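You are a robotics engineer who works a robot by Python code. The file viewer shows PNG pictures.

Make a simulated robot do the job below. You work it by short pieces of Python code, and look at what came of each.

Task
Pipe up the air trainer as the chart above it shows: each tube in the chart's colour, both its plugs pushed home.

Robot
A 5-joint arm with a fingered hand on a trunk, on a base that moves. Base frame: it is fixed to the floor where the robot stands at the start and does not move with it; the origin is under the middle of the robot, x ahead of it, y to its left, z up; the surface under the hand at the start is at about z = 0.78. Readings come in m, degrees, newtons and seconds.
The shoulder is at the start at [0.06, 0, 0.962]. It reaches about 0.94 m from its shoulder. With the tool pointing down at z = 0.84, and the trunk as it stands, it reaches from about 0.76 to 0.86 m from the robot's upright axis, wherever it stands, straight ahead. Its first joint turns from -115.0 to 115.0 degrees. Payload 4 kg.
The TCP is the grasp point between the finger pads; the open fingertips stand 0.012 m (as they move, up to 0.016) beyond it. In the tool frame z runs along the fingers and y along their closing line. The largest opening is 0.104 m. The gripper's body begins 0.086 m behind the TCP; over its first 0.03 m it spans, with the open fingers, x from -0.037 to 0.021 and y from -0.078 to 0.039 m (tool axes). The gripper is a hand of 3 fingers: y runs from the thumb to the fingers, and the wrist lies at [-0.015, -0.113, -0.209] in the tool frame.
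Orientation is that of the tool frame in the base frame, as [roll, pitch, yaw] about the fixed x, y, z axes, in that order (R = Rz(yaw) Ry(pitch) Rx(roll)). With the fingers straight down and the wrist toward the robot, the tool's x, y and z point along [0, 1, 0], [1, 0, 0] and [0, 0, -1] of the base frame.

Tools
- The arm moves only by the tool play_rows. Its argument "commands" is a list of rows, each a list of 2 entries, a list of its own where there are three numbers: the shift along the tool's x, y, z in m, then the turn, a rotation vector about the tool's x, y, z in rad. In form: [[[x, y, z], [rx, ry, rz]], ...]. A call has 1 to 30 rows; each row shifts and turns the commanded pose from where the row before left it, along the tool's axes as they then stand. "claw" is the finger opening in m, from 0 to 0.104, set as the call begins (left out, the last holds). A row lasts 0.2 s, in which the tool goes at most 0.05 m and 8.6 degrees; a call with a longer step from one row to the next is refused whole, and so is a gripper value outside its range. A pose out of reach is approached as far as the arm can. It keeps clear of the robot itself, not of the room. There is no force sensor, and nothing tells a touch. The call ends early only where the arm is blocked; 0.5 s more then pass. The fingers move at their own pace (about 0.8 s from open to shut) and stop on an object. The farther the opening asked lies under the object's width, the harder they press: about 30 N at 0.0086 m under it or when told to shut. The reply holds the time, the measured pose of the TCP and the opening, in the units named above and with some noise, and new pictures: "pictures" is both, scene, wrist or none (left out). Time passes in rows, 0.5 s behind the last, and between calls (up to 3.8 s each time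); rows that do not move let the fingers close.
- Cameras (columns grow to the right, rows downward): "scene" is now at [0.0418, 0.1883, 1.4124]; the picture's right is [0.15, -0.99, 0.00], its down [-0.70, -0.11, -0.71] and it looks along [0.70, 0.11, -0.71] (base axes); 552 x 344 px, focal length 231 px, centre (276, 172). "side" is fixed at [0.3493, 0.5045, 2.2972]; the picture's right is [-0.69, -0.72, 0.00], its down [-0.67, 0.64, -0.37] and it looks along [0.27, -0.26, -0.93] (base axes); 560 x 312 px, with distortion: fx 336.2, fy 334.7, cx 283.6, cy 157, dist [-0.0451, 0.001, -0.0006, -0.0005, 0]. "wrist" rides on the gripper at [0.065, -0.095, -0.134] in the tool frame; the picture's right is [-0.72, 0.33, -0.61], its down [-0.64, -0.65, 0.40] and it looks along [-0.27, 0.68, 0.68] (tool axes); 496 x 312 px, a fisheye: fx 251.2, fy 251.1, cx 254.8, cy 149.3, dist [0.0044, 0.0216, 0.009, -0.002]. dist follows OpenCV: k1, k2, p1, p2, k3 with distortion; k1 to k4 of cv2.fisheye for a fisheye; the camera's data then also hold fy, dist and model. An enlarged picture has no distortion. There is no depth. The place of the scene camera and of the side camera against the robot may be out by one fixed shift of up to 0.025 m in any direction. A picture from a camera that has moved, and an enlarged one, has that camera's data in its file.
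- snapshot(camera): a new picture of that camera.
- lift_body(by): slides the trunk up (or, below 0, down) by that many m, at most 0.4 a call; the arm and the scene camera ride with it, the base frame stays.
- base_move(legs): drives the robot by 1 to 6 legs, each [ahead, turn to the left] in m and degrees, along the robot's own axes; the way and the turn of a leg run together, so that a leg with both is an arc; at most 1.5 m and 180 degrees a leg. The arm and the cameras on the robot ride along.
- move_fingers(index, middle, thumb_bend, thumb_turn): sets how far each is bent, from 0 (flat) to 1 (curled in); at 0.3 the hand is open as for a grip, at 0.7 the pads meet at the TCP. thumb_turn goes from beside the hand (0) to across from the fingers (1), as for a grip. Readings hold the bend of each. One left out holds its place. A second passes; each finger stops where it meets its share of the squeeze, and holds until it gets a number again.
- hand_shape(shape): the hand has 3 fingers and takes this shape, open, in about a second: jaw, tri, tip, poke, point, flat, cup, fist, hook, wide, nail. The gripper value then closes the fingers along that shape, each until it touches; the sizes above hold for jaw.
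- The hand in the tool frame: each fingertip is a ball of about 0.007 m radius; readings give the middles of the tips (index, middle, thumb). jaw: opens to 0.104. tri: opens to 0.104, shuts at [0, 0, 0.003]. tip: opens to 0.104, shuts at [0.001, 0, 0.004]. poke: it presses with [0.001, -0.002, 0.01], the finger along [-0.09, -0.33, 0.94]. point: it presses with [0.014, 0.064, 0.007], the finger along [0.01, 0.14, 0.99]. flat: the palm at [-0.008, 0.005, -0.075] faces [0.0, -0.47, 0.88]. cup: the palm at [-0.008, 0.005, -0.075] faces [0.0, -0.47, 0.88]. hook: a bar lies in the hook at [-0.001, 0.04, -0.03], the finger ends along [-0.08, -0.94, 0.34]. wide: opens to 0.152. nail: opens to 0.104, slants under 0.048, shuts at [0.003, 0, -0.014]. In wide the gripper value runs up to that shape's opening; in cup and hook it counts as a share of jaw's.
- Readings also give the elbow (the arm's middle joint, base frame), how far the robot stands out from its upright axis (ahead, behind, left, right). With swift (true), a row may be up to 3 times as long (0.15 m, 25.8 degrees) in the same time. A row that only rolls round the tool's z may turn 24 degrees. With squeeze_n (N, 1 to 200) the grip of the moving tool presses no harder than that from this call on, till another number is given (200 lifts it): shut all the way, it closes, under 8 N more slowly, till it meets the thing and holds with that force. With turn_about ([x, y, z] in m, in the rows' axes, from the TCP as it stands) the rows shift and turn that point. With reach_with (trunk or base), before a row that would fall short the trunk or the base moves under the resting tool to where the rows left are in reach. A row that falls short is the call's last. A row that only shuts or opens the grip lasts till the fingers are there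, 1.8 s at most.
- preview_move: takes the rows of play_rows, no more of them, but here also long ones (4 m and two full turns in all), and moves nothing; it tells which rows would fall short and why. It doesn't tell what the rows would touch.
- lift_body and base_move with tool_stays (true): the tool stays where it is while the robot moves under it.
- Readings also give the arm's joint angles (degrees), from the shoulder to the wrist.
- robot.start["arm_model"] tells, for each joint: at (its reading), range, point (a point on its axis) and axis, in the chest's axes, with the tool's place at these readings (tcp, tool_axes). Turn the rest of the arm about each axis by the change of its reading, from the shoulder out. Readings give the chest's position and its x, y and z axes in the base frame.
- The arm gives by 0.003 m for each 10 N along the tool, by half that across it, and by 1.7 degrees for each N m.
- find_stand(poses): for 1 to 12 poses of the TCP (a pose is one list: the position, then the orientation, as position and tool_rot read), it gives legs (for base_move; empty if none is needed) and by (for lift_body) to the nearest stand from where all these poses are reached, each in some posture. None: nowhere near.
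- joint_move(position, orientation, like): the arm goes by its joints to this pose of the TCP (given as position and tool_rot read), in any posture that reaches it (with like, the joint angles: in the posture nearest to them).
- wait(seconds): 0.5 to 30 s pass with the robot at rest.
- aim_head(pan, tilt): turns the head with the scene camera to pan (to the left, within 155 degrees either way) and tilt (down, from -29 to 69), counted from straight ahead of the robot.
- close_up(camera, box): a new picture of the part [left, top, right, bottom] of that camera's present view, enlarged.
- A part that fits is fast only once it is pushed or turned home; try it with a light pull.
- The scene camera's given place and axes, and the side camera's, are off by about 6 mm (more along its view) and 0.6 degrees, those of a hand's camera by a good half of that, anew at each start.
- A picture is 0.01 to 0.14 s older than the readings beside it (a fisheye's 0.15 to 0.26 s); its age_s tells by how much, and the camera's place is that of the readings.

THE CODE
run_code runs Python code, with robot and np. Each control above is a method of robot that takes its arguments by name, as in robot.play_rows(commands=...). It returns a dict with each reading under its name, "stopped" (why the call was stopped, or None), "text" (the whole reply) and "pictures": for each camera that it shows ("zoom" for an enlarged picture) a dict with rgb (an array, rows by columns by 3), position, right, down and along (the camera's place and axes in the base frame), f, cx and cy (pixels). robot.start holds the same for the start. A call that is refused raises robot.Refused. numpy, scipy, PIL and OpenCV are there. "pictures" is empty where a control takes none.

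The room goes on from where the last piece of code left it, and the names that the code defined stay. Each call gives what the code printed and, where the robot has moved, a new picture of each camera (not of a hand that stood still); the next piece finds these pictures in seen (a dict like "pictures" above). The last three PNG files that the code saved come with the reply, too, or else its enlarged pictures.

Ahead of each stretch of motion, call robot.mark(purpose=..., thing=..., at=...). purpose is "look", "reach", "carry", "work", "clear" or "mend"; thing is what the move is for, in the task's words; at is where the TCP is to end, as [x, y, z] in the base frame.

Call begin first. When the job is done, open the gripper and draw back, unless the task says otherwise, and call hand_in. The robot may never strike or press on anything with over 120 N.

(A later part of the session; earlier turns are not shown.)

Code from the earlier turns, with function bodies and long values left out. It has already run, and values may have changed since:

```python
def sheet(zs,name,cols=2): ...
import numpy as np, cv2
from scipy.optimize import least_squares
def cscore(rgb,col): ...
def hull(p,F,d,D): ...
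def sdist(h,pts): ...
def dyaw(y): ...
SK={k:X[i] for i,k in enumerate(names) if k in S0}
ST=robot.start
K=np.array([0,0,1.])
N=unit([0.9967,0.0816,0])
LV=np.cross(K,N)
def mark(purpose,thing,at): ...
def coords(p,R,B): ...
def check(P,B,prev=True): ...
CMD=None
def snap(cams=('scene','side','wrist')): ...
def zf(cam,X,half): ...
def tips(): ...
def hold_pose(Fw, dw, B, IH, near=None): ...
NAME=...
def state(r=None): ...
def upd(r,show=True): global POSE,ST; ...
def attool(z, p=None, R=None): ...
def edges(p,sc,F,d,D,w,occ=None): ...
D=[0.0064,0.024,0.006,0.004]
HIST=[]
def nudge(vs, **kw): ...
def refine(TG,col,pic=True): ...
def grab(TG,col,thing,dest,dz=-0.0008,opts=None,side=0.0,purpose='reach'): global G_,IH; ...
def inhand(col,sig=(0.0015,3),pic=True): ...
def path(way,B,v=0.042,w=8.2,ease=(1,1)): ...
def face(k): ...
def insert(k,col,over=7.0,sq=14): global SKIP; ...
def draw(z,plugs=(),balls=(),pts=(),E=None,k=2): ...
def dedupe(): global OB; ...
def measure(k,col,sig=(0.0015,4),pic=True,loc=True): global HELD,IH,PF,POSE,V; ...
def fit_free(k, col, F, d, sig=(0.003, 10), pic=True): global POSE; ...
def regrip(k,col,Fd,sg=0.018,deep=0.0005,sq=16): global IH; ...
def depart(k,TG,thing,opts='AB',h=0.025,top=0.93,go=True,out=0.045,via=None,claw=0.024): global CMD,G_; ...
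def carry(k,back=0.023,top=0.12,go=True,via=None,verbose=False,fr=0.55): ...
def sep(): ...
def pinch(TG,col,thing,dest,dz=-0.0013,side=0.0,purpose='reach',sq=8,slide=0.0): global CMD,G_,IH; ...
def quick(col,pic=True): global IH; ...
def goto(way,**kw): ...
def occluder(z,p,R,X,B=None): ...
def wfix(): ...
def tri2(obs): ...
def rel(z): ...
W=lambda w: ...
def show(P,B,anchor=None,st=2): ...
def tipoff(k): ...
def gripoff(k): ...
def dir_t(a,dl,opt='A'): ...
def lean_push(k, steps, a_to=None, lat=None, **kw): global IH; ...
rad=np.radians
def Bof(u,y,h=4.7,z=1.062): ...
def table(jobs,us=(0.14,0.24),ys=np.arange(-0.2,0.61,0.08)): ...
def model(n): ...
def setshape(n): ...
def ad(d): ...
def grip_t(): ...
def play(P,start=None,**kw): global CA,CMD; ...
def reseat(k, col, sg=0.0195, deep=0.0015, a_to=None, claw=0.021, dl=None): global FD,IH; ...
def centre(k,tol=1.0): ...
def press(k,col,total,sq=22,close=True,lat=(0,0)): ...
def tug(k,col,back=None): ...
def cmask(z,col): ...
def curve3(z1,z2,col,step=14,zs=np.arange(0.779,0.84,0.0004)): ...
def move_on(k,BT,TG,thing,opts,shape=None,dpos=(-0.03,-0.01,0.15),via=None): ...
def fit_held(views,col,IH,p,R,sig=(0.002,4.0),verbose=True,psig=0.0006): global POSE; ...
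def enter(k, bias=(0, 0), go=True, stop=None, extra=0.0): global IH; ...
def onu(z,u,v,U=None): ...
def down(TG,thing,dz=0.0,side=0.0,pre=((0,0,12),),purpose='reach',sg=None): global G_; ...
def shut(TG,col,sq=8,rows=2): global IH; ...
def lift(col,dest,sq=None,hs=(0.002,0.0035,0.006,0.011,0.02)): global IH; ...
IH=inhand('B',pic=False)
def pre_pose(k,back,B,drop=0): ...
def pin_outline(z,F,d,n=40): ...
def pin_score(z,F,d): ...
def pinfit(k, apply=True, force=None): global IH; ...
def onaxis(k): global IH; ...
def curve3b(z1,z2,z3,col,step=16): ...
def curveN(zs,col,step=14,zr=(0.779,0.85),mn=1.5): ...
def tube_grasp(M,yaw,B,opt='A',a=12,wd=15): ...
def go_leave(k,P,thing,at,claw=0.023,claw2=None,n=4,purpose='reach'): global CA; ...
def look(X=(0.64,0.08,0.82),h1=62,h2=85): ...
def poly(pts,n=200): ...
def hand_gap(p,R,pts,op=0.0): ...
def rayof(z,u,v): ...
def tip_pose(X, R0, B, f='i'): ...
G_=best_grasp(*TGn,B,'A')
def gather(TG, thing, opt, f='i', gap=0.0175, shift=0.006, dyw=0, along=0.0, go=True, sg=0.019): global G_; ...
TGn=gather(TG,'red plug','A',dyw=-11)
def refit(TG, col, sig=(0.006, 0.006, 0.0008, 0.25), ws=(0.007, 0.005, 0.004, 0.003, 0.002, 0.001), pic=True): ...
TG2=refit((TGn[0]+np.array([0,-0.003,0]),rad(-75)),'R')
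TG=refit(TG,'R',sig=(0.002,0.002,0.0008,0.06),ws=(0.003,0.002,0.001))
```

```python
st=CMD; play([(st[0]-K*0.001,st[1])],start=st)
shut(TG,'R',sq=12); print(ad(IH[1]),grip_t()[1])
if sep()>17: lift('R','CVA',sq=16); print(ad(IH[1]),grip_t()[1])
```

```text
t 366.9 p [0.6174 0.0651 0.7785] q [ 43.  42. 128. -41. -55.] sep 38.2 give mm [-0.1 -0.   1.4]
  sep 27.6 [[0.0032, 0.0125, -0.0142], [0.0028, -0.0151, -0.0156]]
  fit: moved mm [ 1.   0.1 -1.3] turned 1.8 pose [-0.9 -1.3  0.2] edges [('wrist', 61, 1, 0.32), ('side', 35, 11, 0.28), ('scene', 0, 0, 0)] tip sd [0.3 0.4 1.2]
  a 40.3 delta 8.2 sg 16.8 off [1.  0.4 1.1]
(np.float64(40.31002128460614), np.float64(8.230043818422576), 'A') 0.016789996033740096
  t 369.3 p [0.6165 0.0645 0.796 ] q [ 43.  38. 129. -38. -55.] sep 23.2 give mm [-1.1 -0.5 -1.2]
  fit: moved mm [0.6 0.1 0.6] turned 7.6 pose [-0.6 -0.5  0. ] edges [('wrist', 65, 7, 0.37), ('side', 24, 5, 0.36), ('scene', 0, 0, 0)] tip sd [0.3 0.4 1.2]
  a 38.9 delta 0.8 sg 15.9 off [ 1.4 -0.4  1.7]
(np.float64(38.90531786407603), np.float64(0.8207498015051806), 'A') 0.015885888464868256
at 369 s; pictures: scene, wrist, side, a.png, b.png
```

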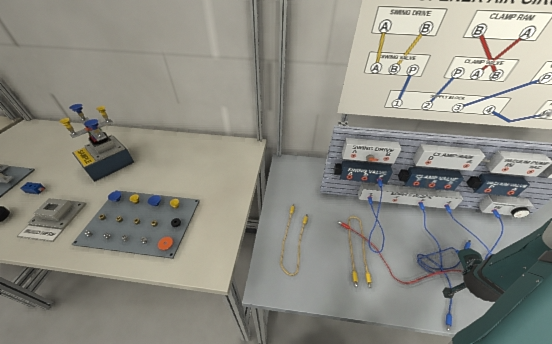

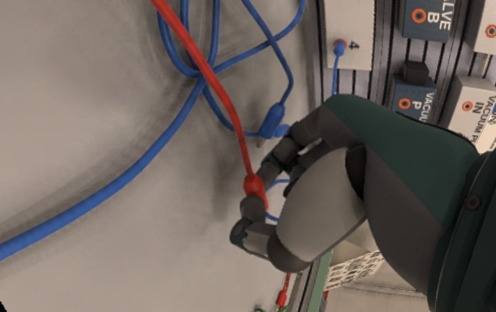

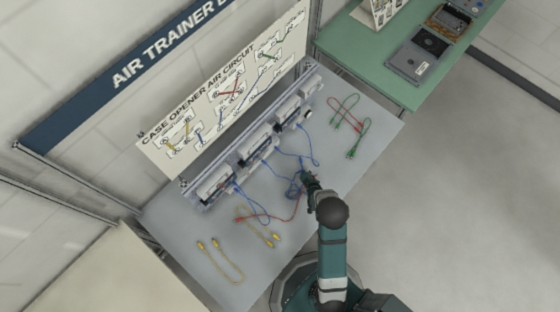

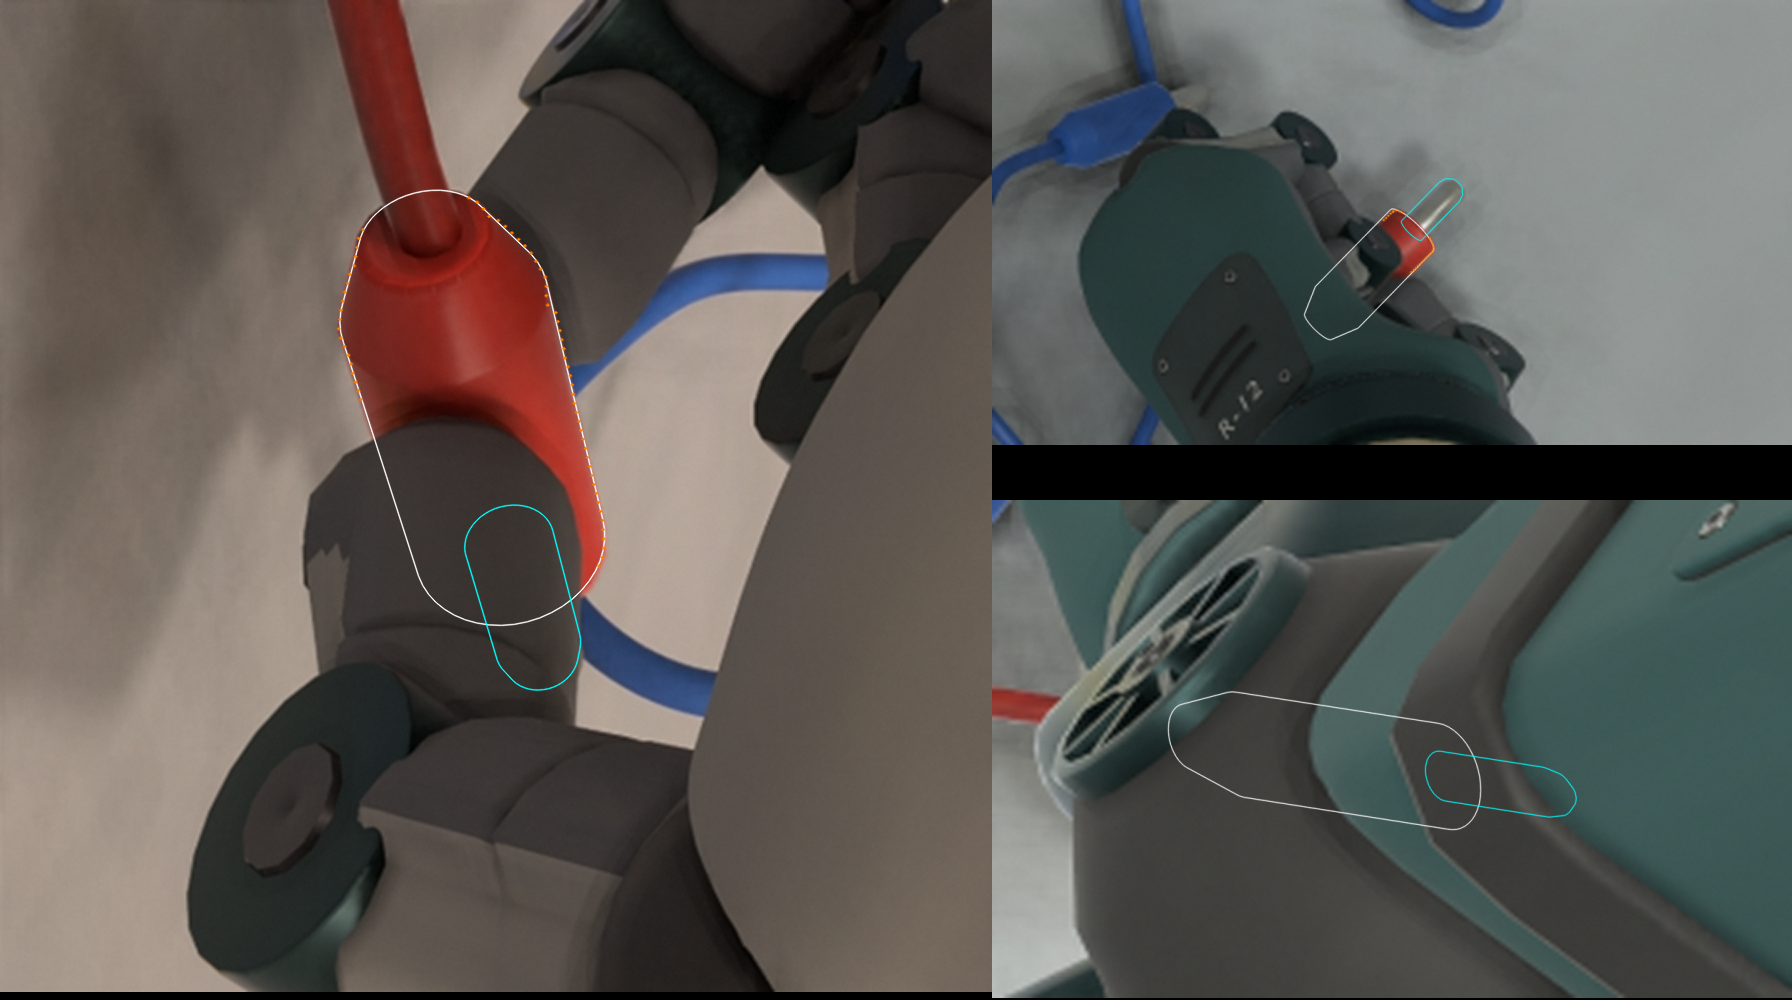

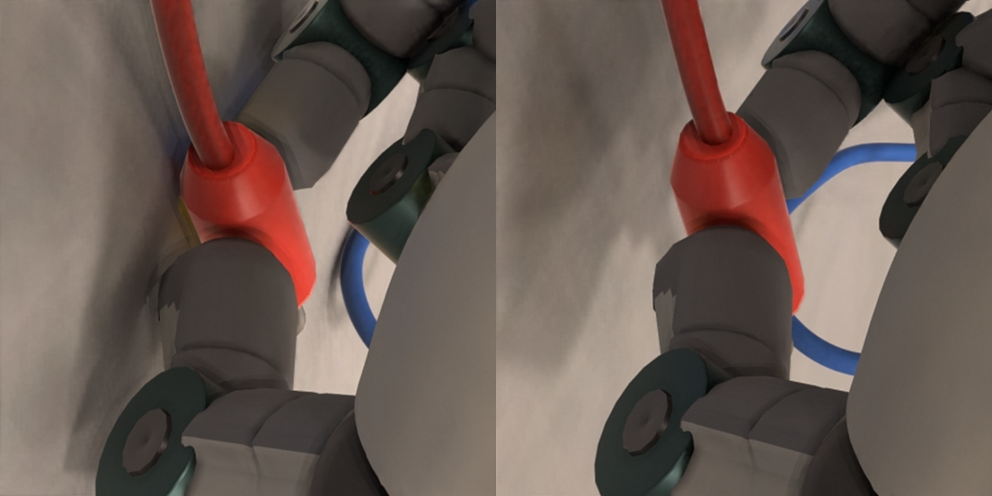

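```python
p,R,q,B=state(); c0=coords(*CMD,B); print(c0[:3],np.degrees(c0[3:]))
way=[c0,W([0.612,0.05,0.825,126,-55]),W([0.595,-0.02,0.862,125,-56]),W([0.555,-0.155,0.875,124,-57])]
P=path(way,B,v=0.032); show(P,B,anchor=np.array([0.69,0.36,0.79]),st=3)
if check(P,B):
    mark('carry','red plug to socket '+NAME['CVA'],SK['CVA']-N*.018); play(P,start=CMD)
    quick('R',pic=False); look((0.63,0.18,0.82),75,95)
```

```text
[0.6175 0.0651 0.7971] [128.7323 -55.5307]
[0.615 0.06  0.81 ] [ 44.  37. 129. -39. -55.] [0.033 0.111] head -89 pitch 2 len 0.286 dir -105/5
[ 0.598 -0.008  0.859] [ 50.  32. 125. -32. -56.] [0.081 0.156] head -95 pitch 4 len 0.362 dir -105/12
[ 0.574 -0.095  0.872] [ 57.  35. 115. -25. -57.] [0.094 0.172] head -101 pitch 5 len 0.453 dir -105/11
[ 0.555 -0.155  0.875] [ 62.  39. 106. -21. -57.] [0.097 0.204] head -106 pitch 5 len 0.515 dir -105/10
[ 0.555 -0.155  0.875] [ 62.  39. 106. -21. -57.] [0.097 0.204] head -106 pitch 5 len 0.515 dir -105/10
rows 10 min table 0.033 panel 0.111 far 0.000 qmin [ 44.  32. 106. -39. -57.] qmax [ 62.  39. 130. -21. -55.]
every row is in reach
  t 371.7 p [ 0.5532 -0.1549  0.8744] q [ 62.  39. 106. -21. -57.] sep 23.7 give mm [-1.8  0.2 -0.6]
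  sep 23.7
  fit: moved mm [-0.1 -0.2  0.3] turned 1.9 pose [0. 0. 0.] edges [('wrist', 65, 7, 0.38)] tip sd [0.9 0.9 0.7]
  a 37.0 delta 0.4 sg 16.1 off [ 1.5 -0.   2. ]
at 372 s; pictures: scene, wrist, side, a.png, b.png, c.png
```

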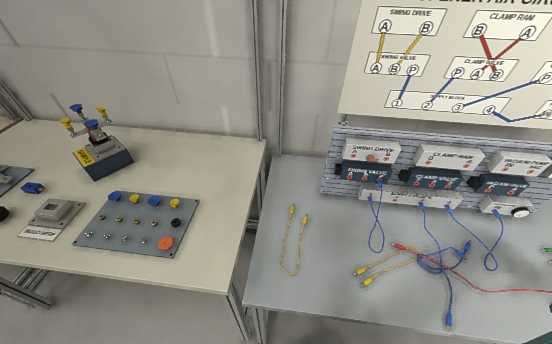

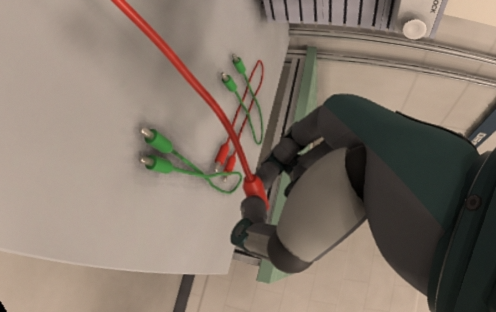

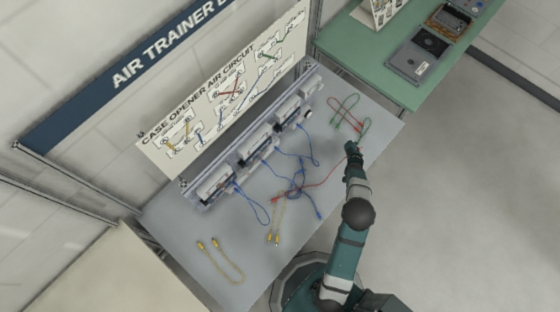

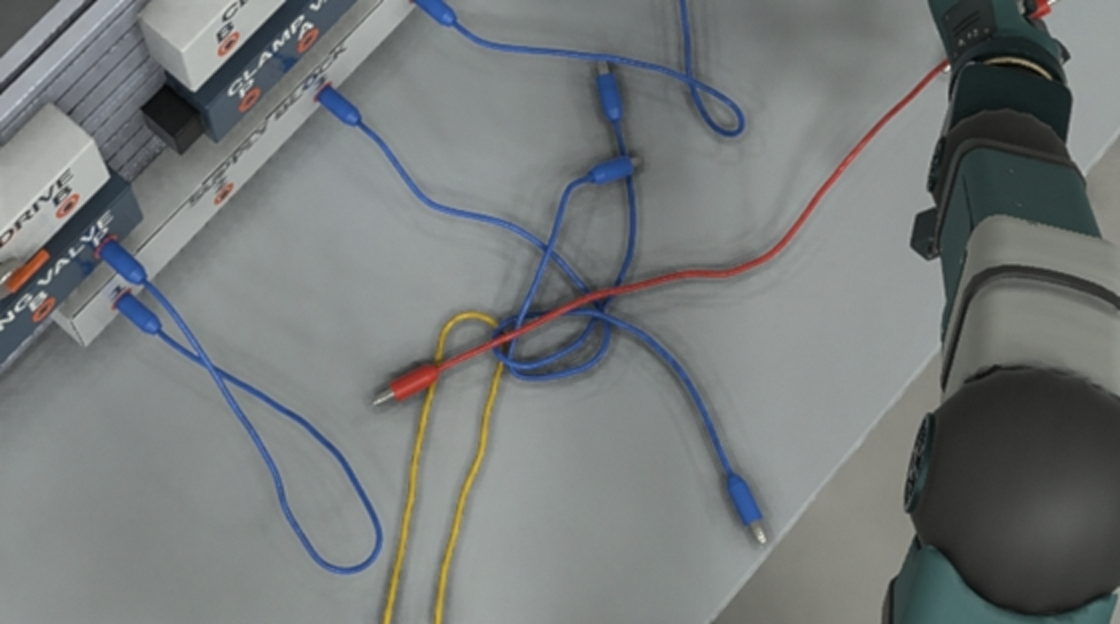

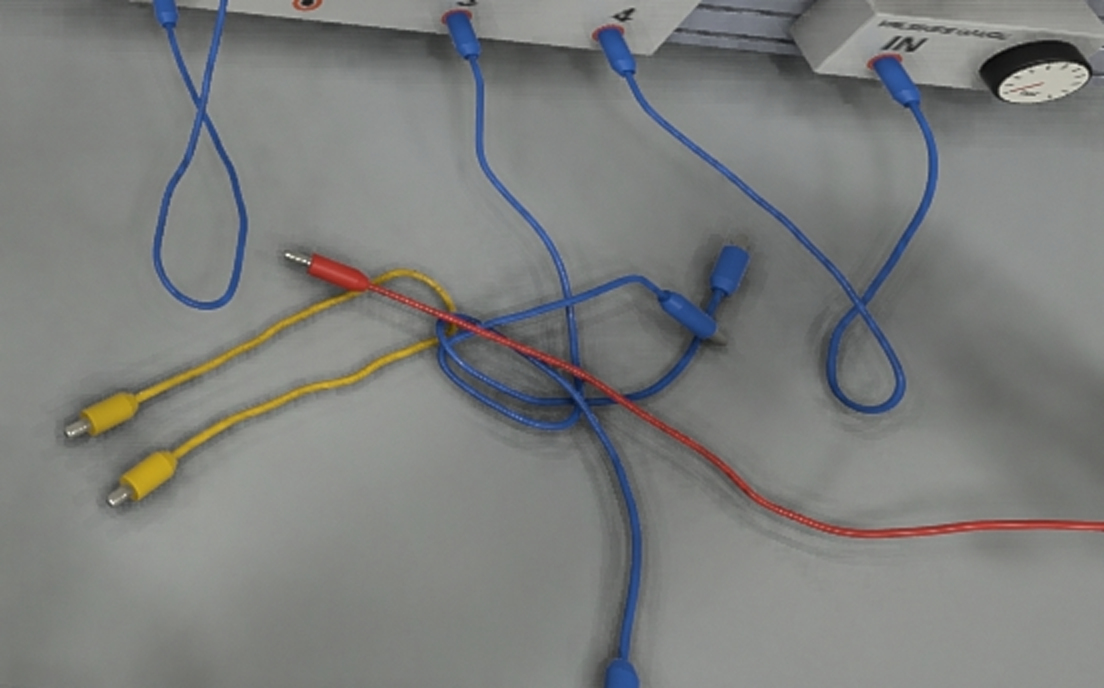

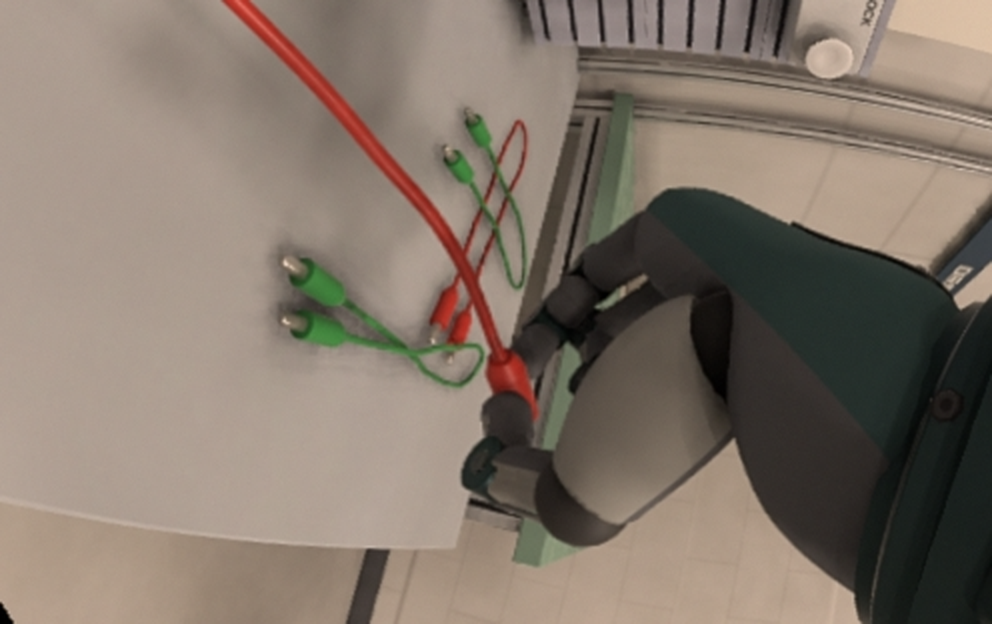

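```python
p,R,q,B=state(); c0=coords(*CMD,B)
def via_pose(X,yaw,pitch=0):
    g,sg=grip_t(); d=dyaw(rad(yaw))*np.cos(rad(pitch))+K*np.sin(rad(pitch)); return coords(*hold_pose(np.array(X),d,state()[3],(g,IH[1])),state()[3])
c3=pre_pose('CVA',0.026,B,drop=3); c2=pre_pose('CVA',0.055,B,drop=3)+np.r_[-LV*0.025+K*0.008,0,0]
way=[c0,via_pose([0.65,-0.115,0.92],-68,12),via_pose([0.72,0.01,0.945],-28,12),c2,c3]
for w in way: print(w[:3].round(3),np.degrees(w[3:]).round(0))
P=path(way,B,v=0.036); show(P,B,anchor=np.array([0.655,0.275,0.79]),st=2); check(P,B)
```

```text
[ 0.555 -0.155  0.875] [124. -57.]
[ 0.652 -0.127  0.915] [137. -93.]
[0.728 0.    0.942] [ 139. -123.]
[0.773 0.162 0.937] [ 150. -139.]
[0.8   0.189 0.929] [ 151. -138.]
[ 0.563 -0.155  0.879] [ 61.  39. 104. -18. -60.] [0.1   0.195] head -103 pitch 8 len 0.424 dir -102/13
[ 0.597 -0.149  0.893] [ 58.  39.  99.  -7. -72.] [0.108 0.161] head -91 pitch 10 len 0.417 dir -98/15
[ 0.632 -0.137  0.907] [ 54.  39.  94.   2. -85.] [0.115 0.131] head -77 pitch 11 len 0.405 dir -94/17
[ 0.666 -0.115  0.921] [ 51.  38.  93.   6. -99.] [0.122 0.109] head -61 pitch 13 len 0.389 dir -90/20
[ 0.697 -0.069  0.933] [  46.   35.   97.    5. -111.] [0.127 0.11 ] head -46 pitch 13 len 0.355 dir -85/24
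[ 0.725 -0.008  0.941] [  40.   31.  103.    4. -122.] [0.128 0.093] head -30 pitch 12 len 0.310 dir -79/29
[0.744 0.061 0.941] [  35.   28.  107.    8. -131.] [0.125 0.079] head -16 pitch 7 len 0.262 dir -72/36
[0.76  0.13  0.939] [  28.   26.  108.   15. -138.] [0.124 0.068] head -4 pitch -0 len 0.222 dir -59/44
[0.791 0.181 0.932] [  23.   28.  105.   17. -138.] [0.119 0.038] head 2 pitch -2 len 0.205 dir -39/46
[0.8   0.189 0.929] [  22.   29.  104.   18. -138.] [0.116 0.029] head 2 pitch -2 len 0.205 dir -34/45
rows 18 min table 0.100 panel 0.029 far 0.000 qmin [  22.   26.   93.  -18. -139.] qmax [ 61.  39. 108.  18. -60.]
every row is in reach
at 372 s; pictures: scene, wrist, side
```

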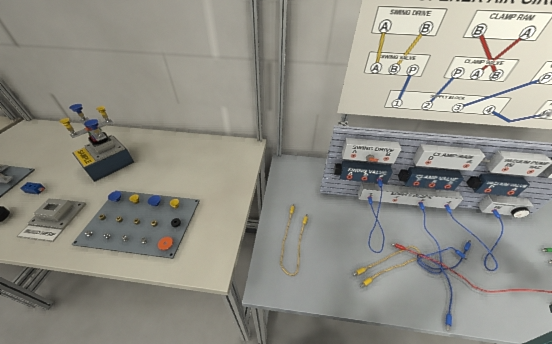

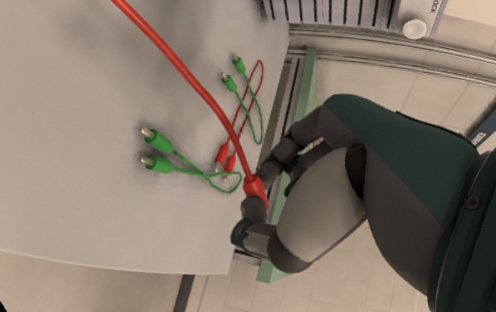

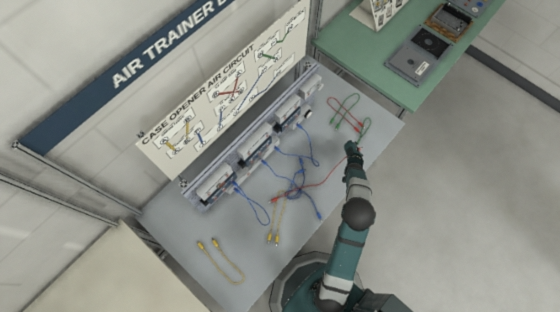

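```python
mark('carry','red plug to socket '+NAME['CVA'],SK['CVA']-N*.018); play(P,start=CMD); wfix()
measure('CVA','R'); print(ad(IH[1]),grip_t()[1]); sheet([draw(zf('side',np.array([0.66,0.18,0.84]),70),k=1),draw(zf('scene',np.array([0.66,0.18,0.84]),90),k=1)],'b.png',2)
```

```text
t 375.9 p [0.8012 0.1854 0.9292] q [  22.   29.  104.   18. -138.] sep 23.7 give mm [ 0.7 -3.7  0.5]
  localize [('CRB', 0.7), ('SVA', 0.7), ('SVB', 0.7), ('CVA', 2.0), ('CVB', 0.7), ('VVP', 0.7), ('VVA', 0.7)] shift mm [-0.  -0.9  0.1] deg [ 0.06  0.02 -0.02] res [ 0.2  0.4 -0.3 -0.1 -0.1 -0.2 -0.   0.3 -0.  -0.  -0.1 -0.2  0.1 -0.3]
  fit: moved mm [ 0.1 -0.4  0.2] turned 2.7 pose [-0.2 -0.  -0.1] edges [('wrist', 65, 8, 0.64), ('side', 31, 3, 0.76), ('scene', 8, 0, 2.76)] tip sd [0.3 0.2 0.8]
  a 34.6 delta -0.9 sg 16.0 off [ 1.5 -0.4  2.2]
  tip off [-11.   -5.6   1.3] face off [-26.   -5.2   1.1] dir deg [-1.5  0.8]
(np.float64(34.61212042818606), np.float64(-0.8938290993060661), 'A') 0.01599566662521477
at 376 s; pictures: scene, wrist, side, a.png, b.png
```

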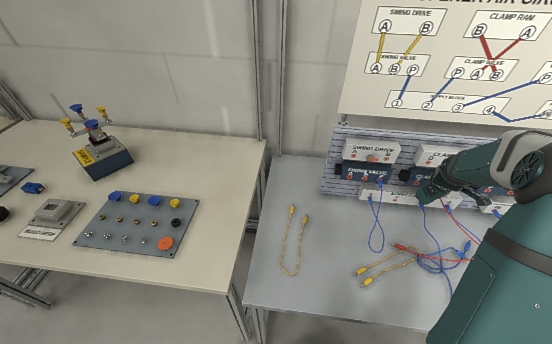

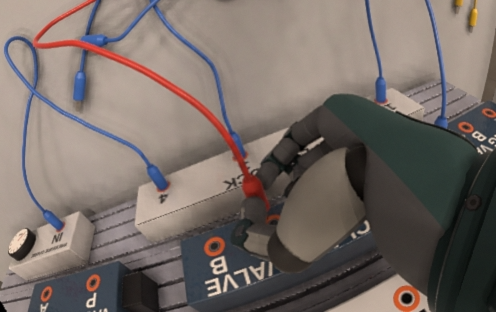

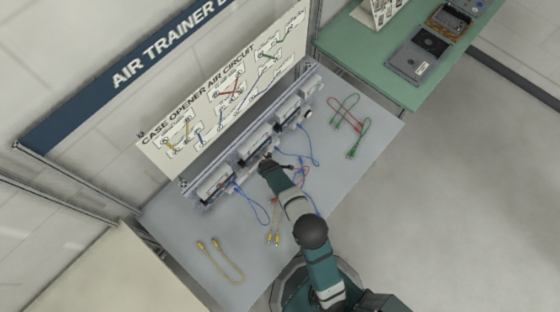

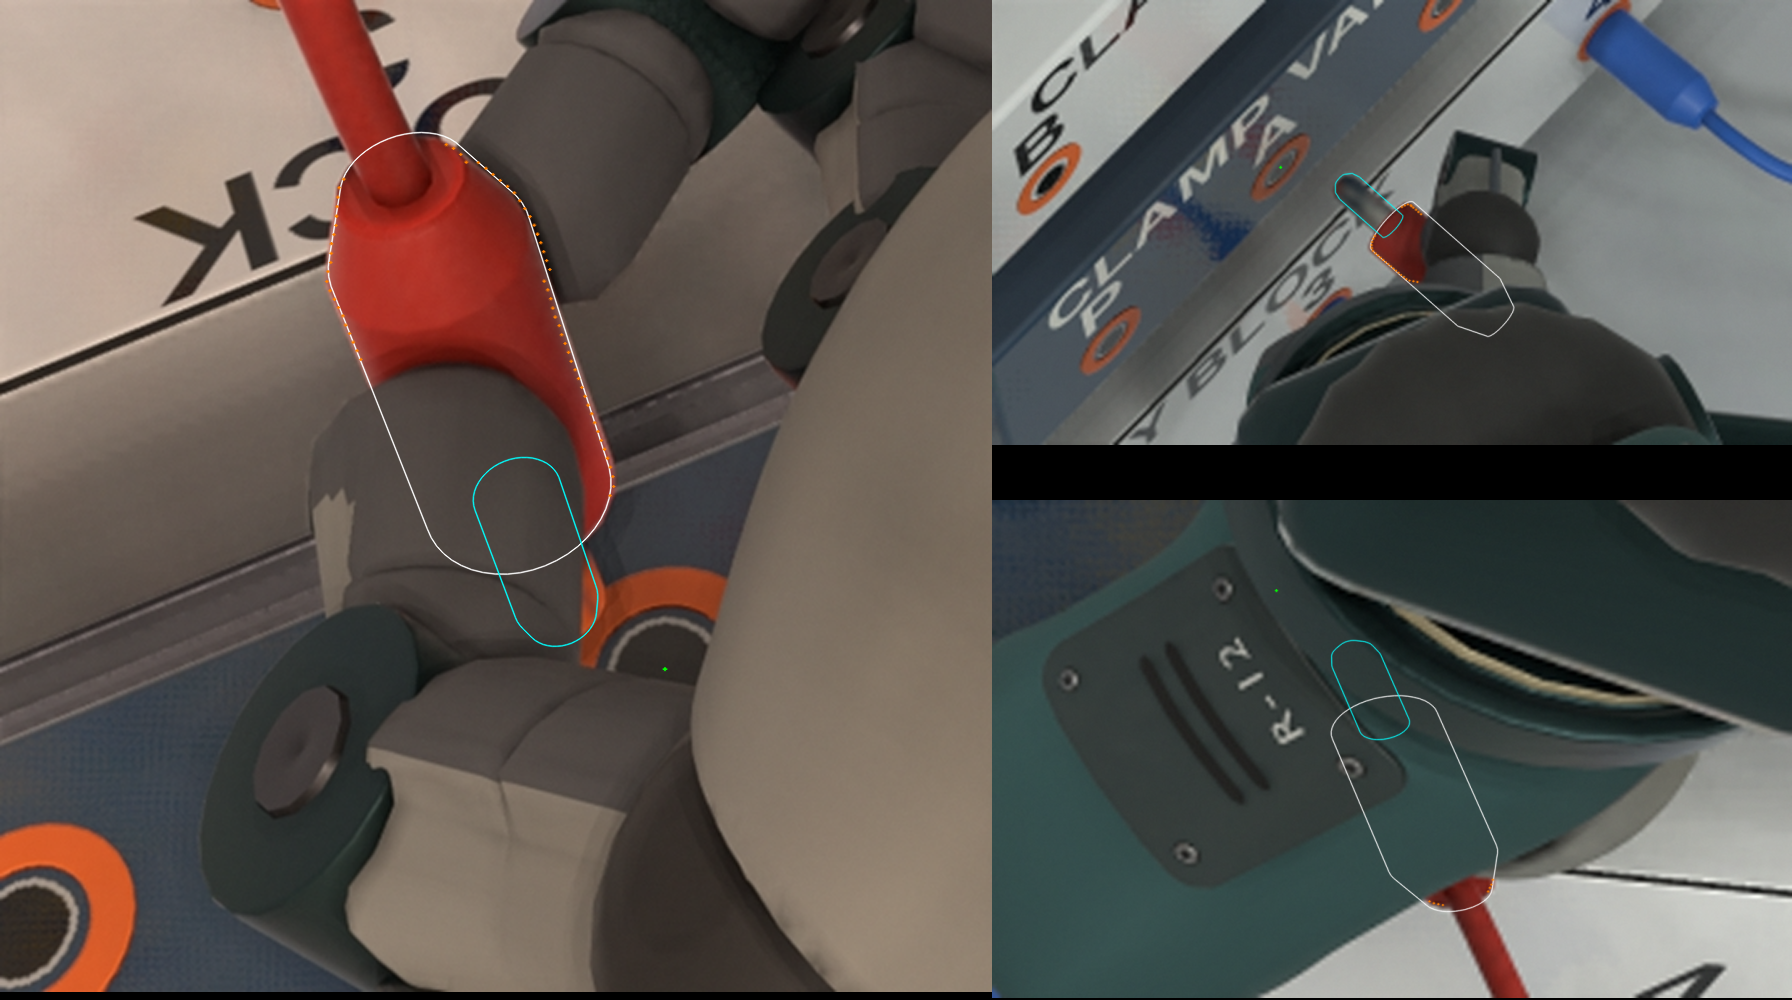

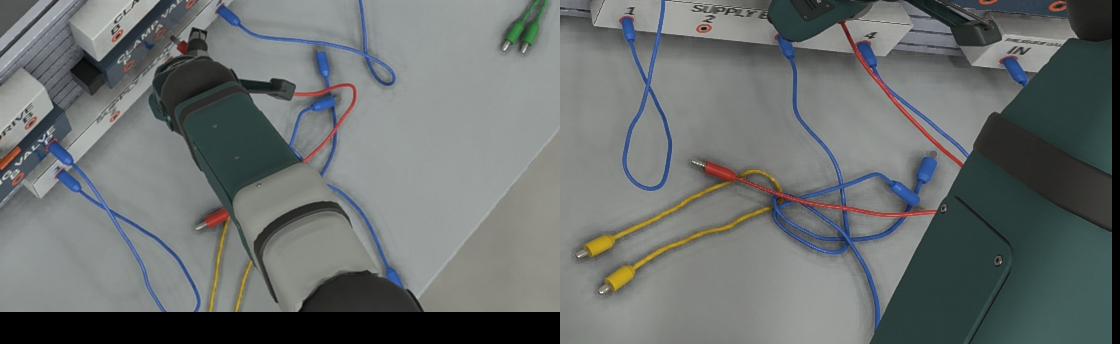

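```python
enter('CVA',stop=-0.002); measure('CVA','R',sig=(0.001,2))
```

```text
rows 2 min table 0.115 panel 0.021 far 0.000 qmin [  21.   30.  102.   19. -139.] qmax [  21.   30.  103.   19. -139.]
every row is in reach
  t 377.0 p [0.8084 0.1923 0.9278] q [  21.   30.  102.   19. -138.] sep 23.7 give mm [-0.1  2.1 -0.6]
  localize [('CRB', 0.7), ('SVA', 0.7), ('SVB', 0.7), ('CVB', 0.7), ('VVP', 0.7), ('VVA', 0.7)] shift mm [-1.7 -2.1  0.6] deg [-0.03  0.02  0.06] res [ 0.3  0.6 -0.5 -0.3 -0.  -0.3 -0.3 -0.1  0.2 -0.1  0.1 -0.5]
  fit: moved mm [-0.5  0.2  0.8] turned 0.9 pose [ 0.3 -0.2  0.2] edges [('wrist', 67, 5, 0.81), ('side', 28, 0, 0.88), ('scene', 10, 0, 2.46)] tip sd [0.3 0.2 0.8]
  a 33.8 delta -1.2 sg 16.8 off [ 1.7 -0.2  2.6]
  tip off [-3.3  0.1  0.1] face off [-18.3  -0.1  -0. ] dir deg [0.6 0.5]
at 377 s; pictures: scene, wrist, side, a.png
```

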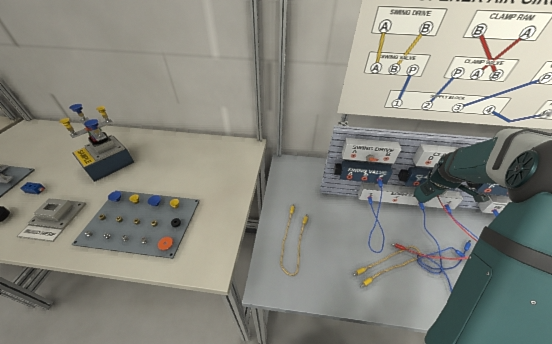

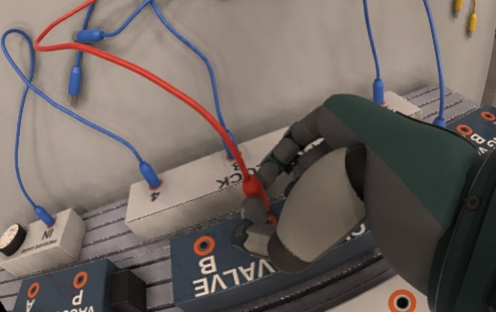

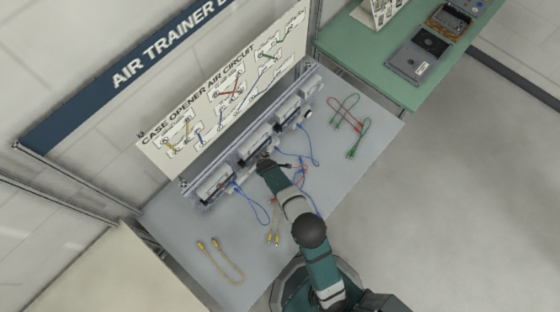

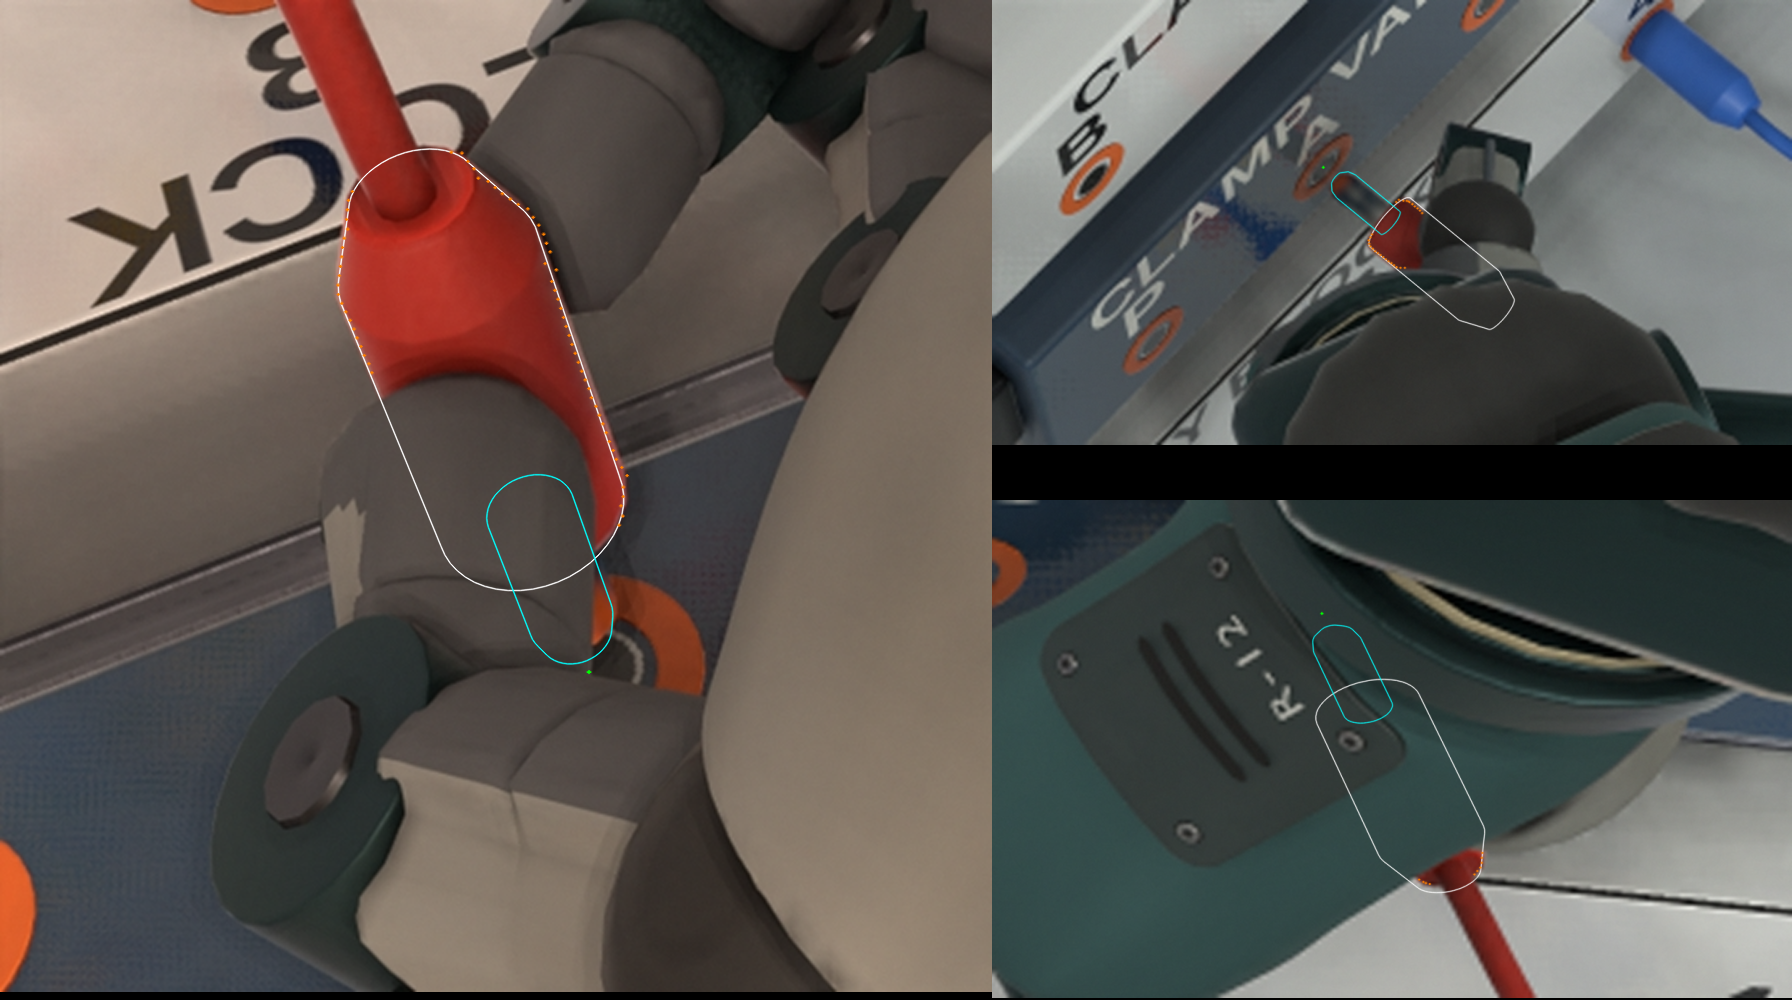

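```python
enter('CVA'); wfix(); measure('CVA','R',sig=(0.001,2)); print(sep())
```

```text
rows 3 min table 0.117 panel 0.014 far 0.000 qmin [  21.   31.  100.   21. -138.] qmax [  21.   31.  101.   21. -138.]
every row is in reach
  t 378.0 p [0.8157 0.1925 0.9276] q [  21.   31.  100.   20. -138.] sep 24.2 give mm [ 0.5  1.5 -1. ]
  localize [('CRB', 0.7), ('SVA', 0.7), ('SVB', 0.7), ('CVA', 2.0), ('CVB', 0.7), ('VVP', 0.7), ('VVA', 0.7)] shift mm [-0.2 -1.5  0.7] deg [ 0.03  0.02 -0.04] res [ 0.2  0.5 -0.8 -0.4  0.3  0.   0.   0.1 -0.   0.1 -0.2 -0.3  0.2 -0.6]
  fit: moved mm [0.3 0.1 0. ] turned 0.5 pose [ 0.1 -0.   0.2] edges [('wrist', 66, 3, 0.72), ('side', 25, 1, 2.78), ('scene', 11, 0, 0.45)] tip sd [0.3 0.2 0.7]
  a 33.7 delta -1.8 sg 16.6 off [1.6 0.1 2.4]
  tip off [ 5.2 -0.3  0.2] face off [-9.8 -0.3 -0.1] dir deg [-0.2  1. ]
24.210947936832213
at 378 s; pictures: scene, wrist, side, a.png
```

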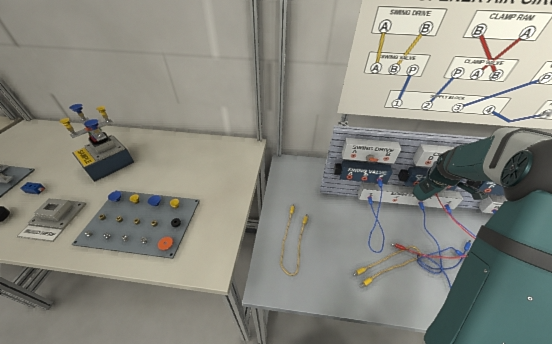

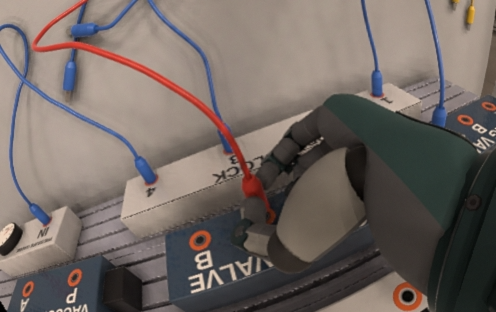

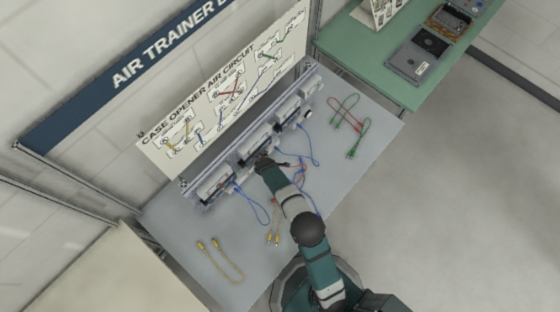

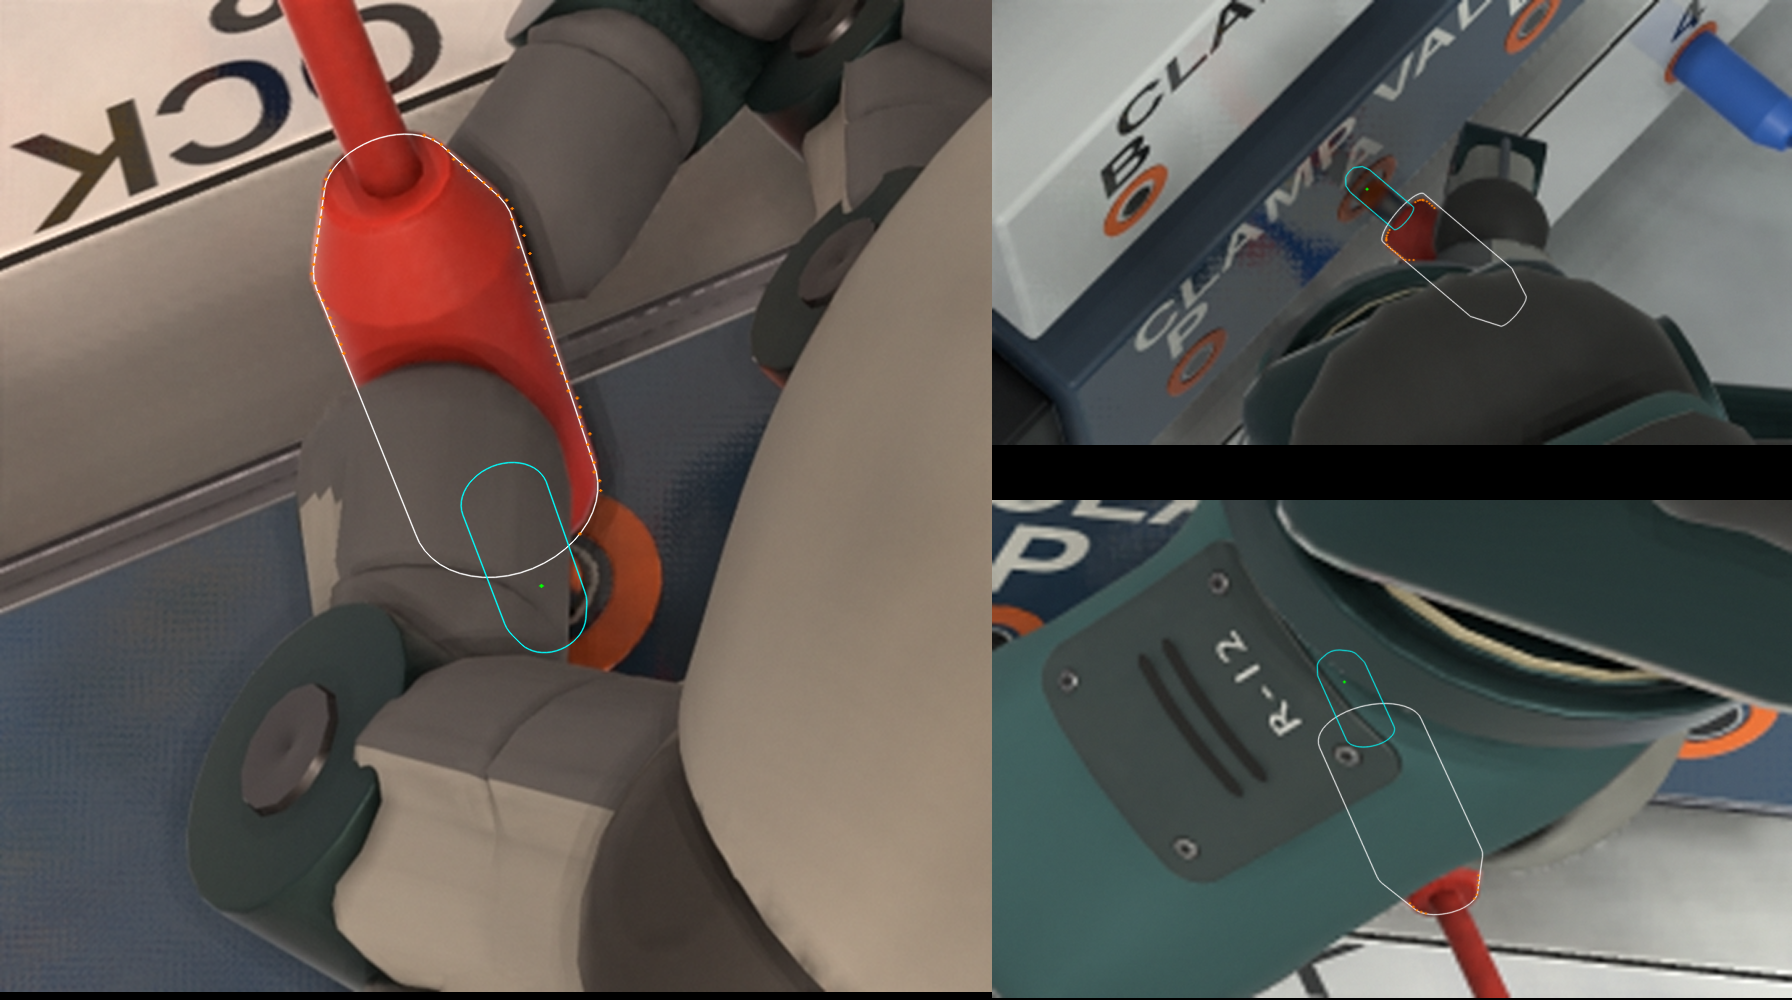

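```python
onaxis('CVA'); nudge([[2.5,0,0]]*3); wfix(); measure('CVA','R',sig=(0.0015,2),pic=False); sheet(HIST[-2:],'b.png')
```

```text
t 379.0 p [0.822  0.1947 0.9267] q [  20.   32.   98.   22. -137.] sep 24.0 give mm [-0.5  3.2 -1.8]
  localize [('CRB', 2.0), ('SVA', 0.7), ('SVB', 0.7), ('CVB', 0.7), ('VVP', 0.7), ('VVA', 0.7), ('S2', 2.0)] shift mm [-0.5 -1.7  1.3] deg [0.04 0.01 0.01] res [ 0.2  0.2 -0.3 -0.1  0.2 -0.  -0.1  0.1 -0.1  0.1  0.2 -0.6  0.1 -0.1]
  fit: moved mm [ 1.1 -0.4 -1. ] turned 2.4 pose [-0.2  0.1  0.1] edges [('wrist', 62, 4, 0.65), ('side', 29, 0, 1.0), ('scene', 17, 0, 0.84)] tip sd [0.2 0.2 1. ]
  a 35.8 delta -1.3 sg 16.2 off [ 1.6 -0.5  2.3]
  tip off [ 9.7  0.5 -0.7] face off [-5.3  0.9 -0.4] dir deg [-1.7 -0.9]
at 379 s; pictures: scene, wrist, side, b.png
```

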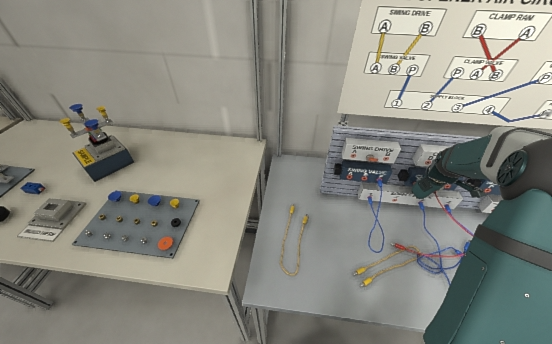

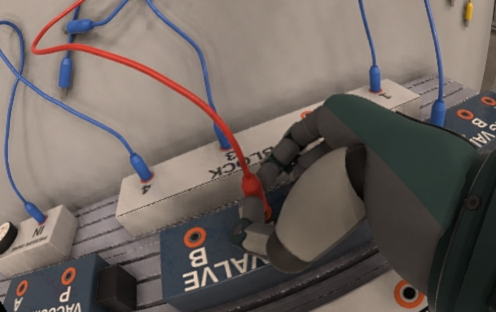

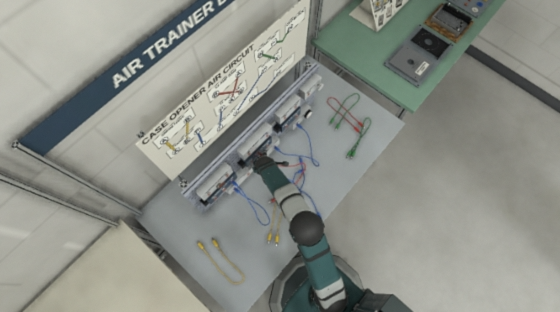

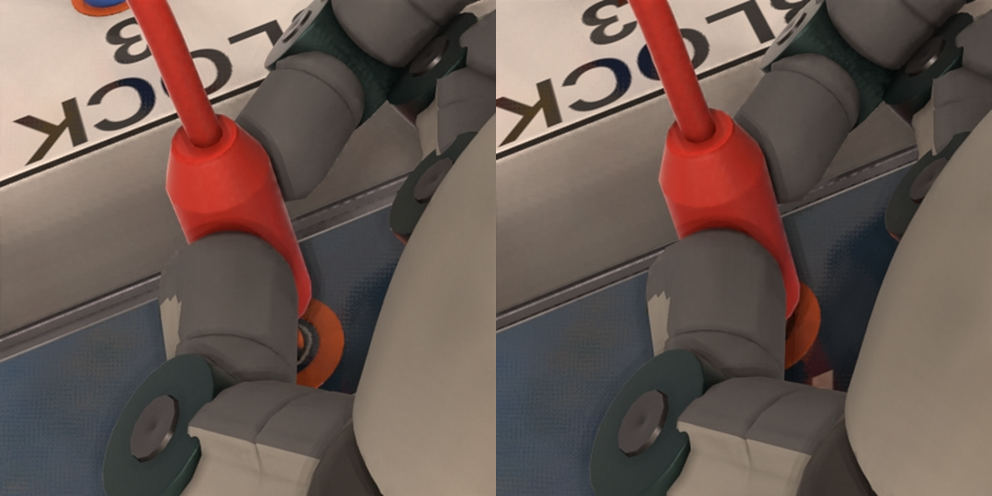

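```python
nudge([[1.5,0,0],[3.2,0,0],[3.4,0,0],[3.4,0,0]],claw=0.0,squeeze_n=28); wfix(); measure('CVA','R',sig=(0.0022,2)); sheet(HIST[-2:],'b.png')
```

```text
t 380.2 p [0.829  0.1952 0.9263] q [  20.   33.   96.   23. -137.] sep 23.5 give mm [-5.1  3.1 -2.1]
  localize [('CRB', 2.0), ('SVA', 0.7), ('SVB', 0.7), ('CVB', 0.7), ('VVP', 0.7), ('VVA', 0.7), ('S2', 0.7)] shift mm [-0.7 -1.8  1.4] deg [-0.08 -0.05  0.  ] res [ 0.2 -0.  -0.8 -0.4  0.3 -0.1 -0.3  0.3 -0.2  0.   0.1 -0.6  0.7  0.1]
  fit: moved mm [ 0.7 -1.3 -0.2] turned 6.8 pose [-0.3 -0.  -0.3] edges [('wrist', 62, 14, 3.25), ('side', 10, 0, 1.62), ('scene', 25, 0, 0.44)] tip sd [0.4 0.3 0.8]
  a 29.3 delta -3.6 sg 15.8 off [ 1.  -0.6  1.6]
  tip off [15.6  1.4  2.8] face off [0.6 0.9 1.6] dir deg [2.1 4.7]
at 380 s; pictures: scene, wrist, side, a.png, b.png
```

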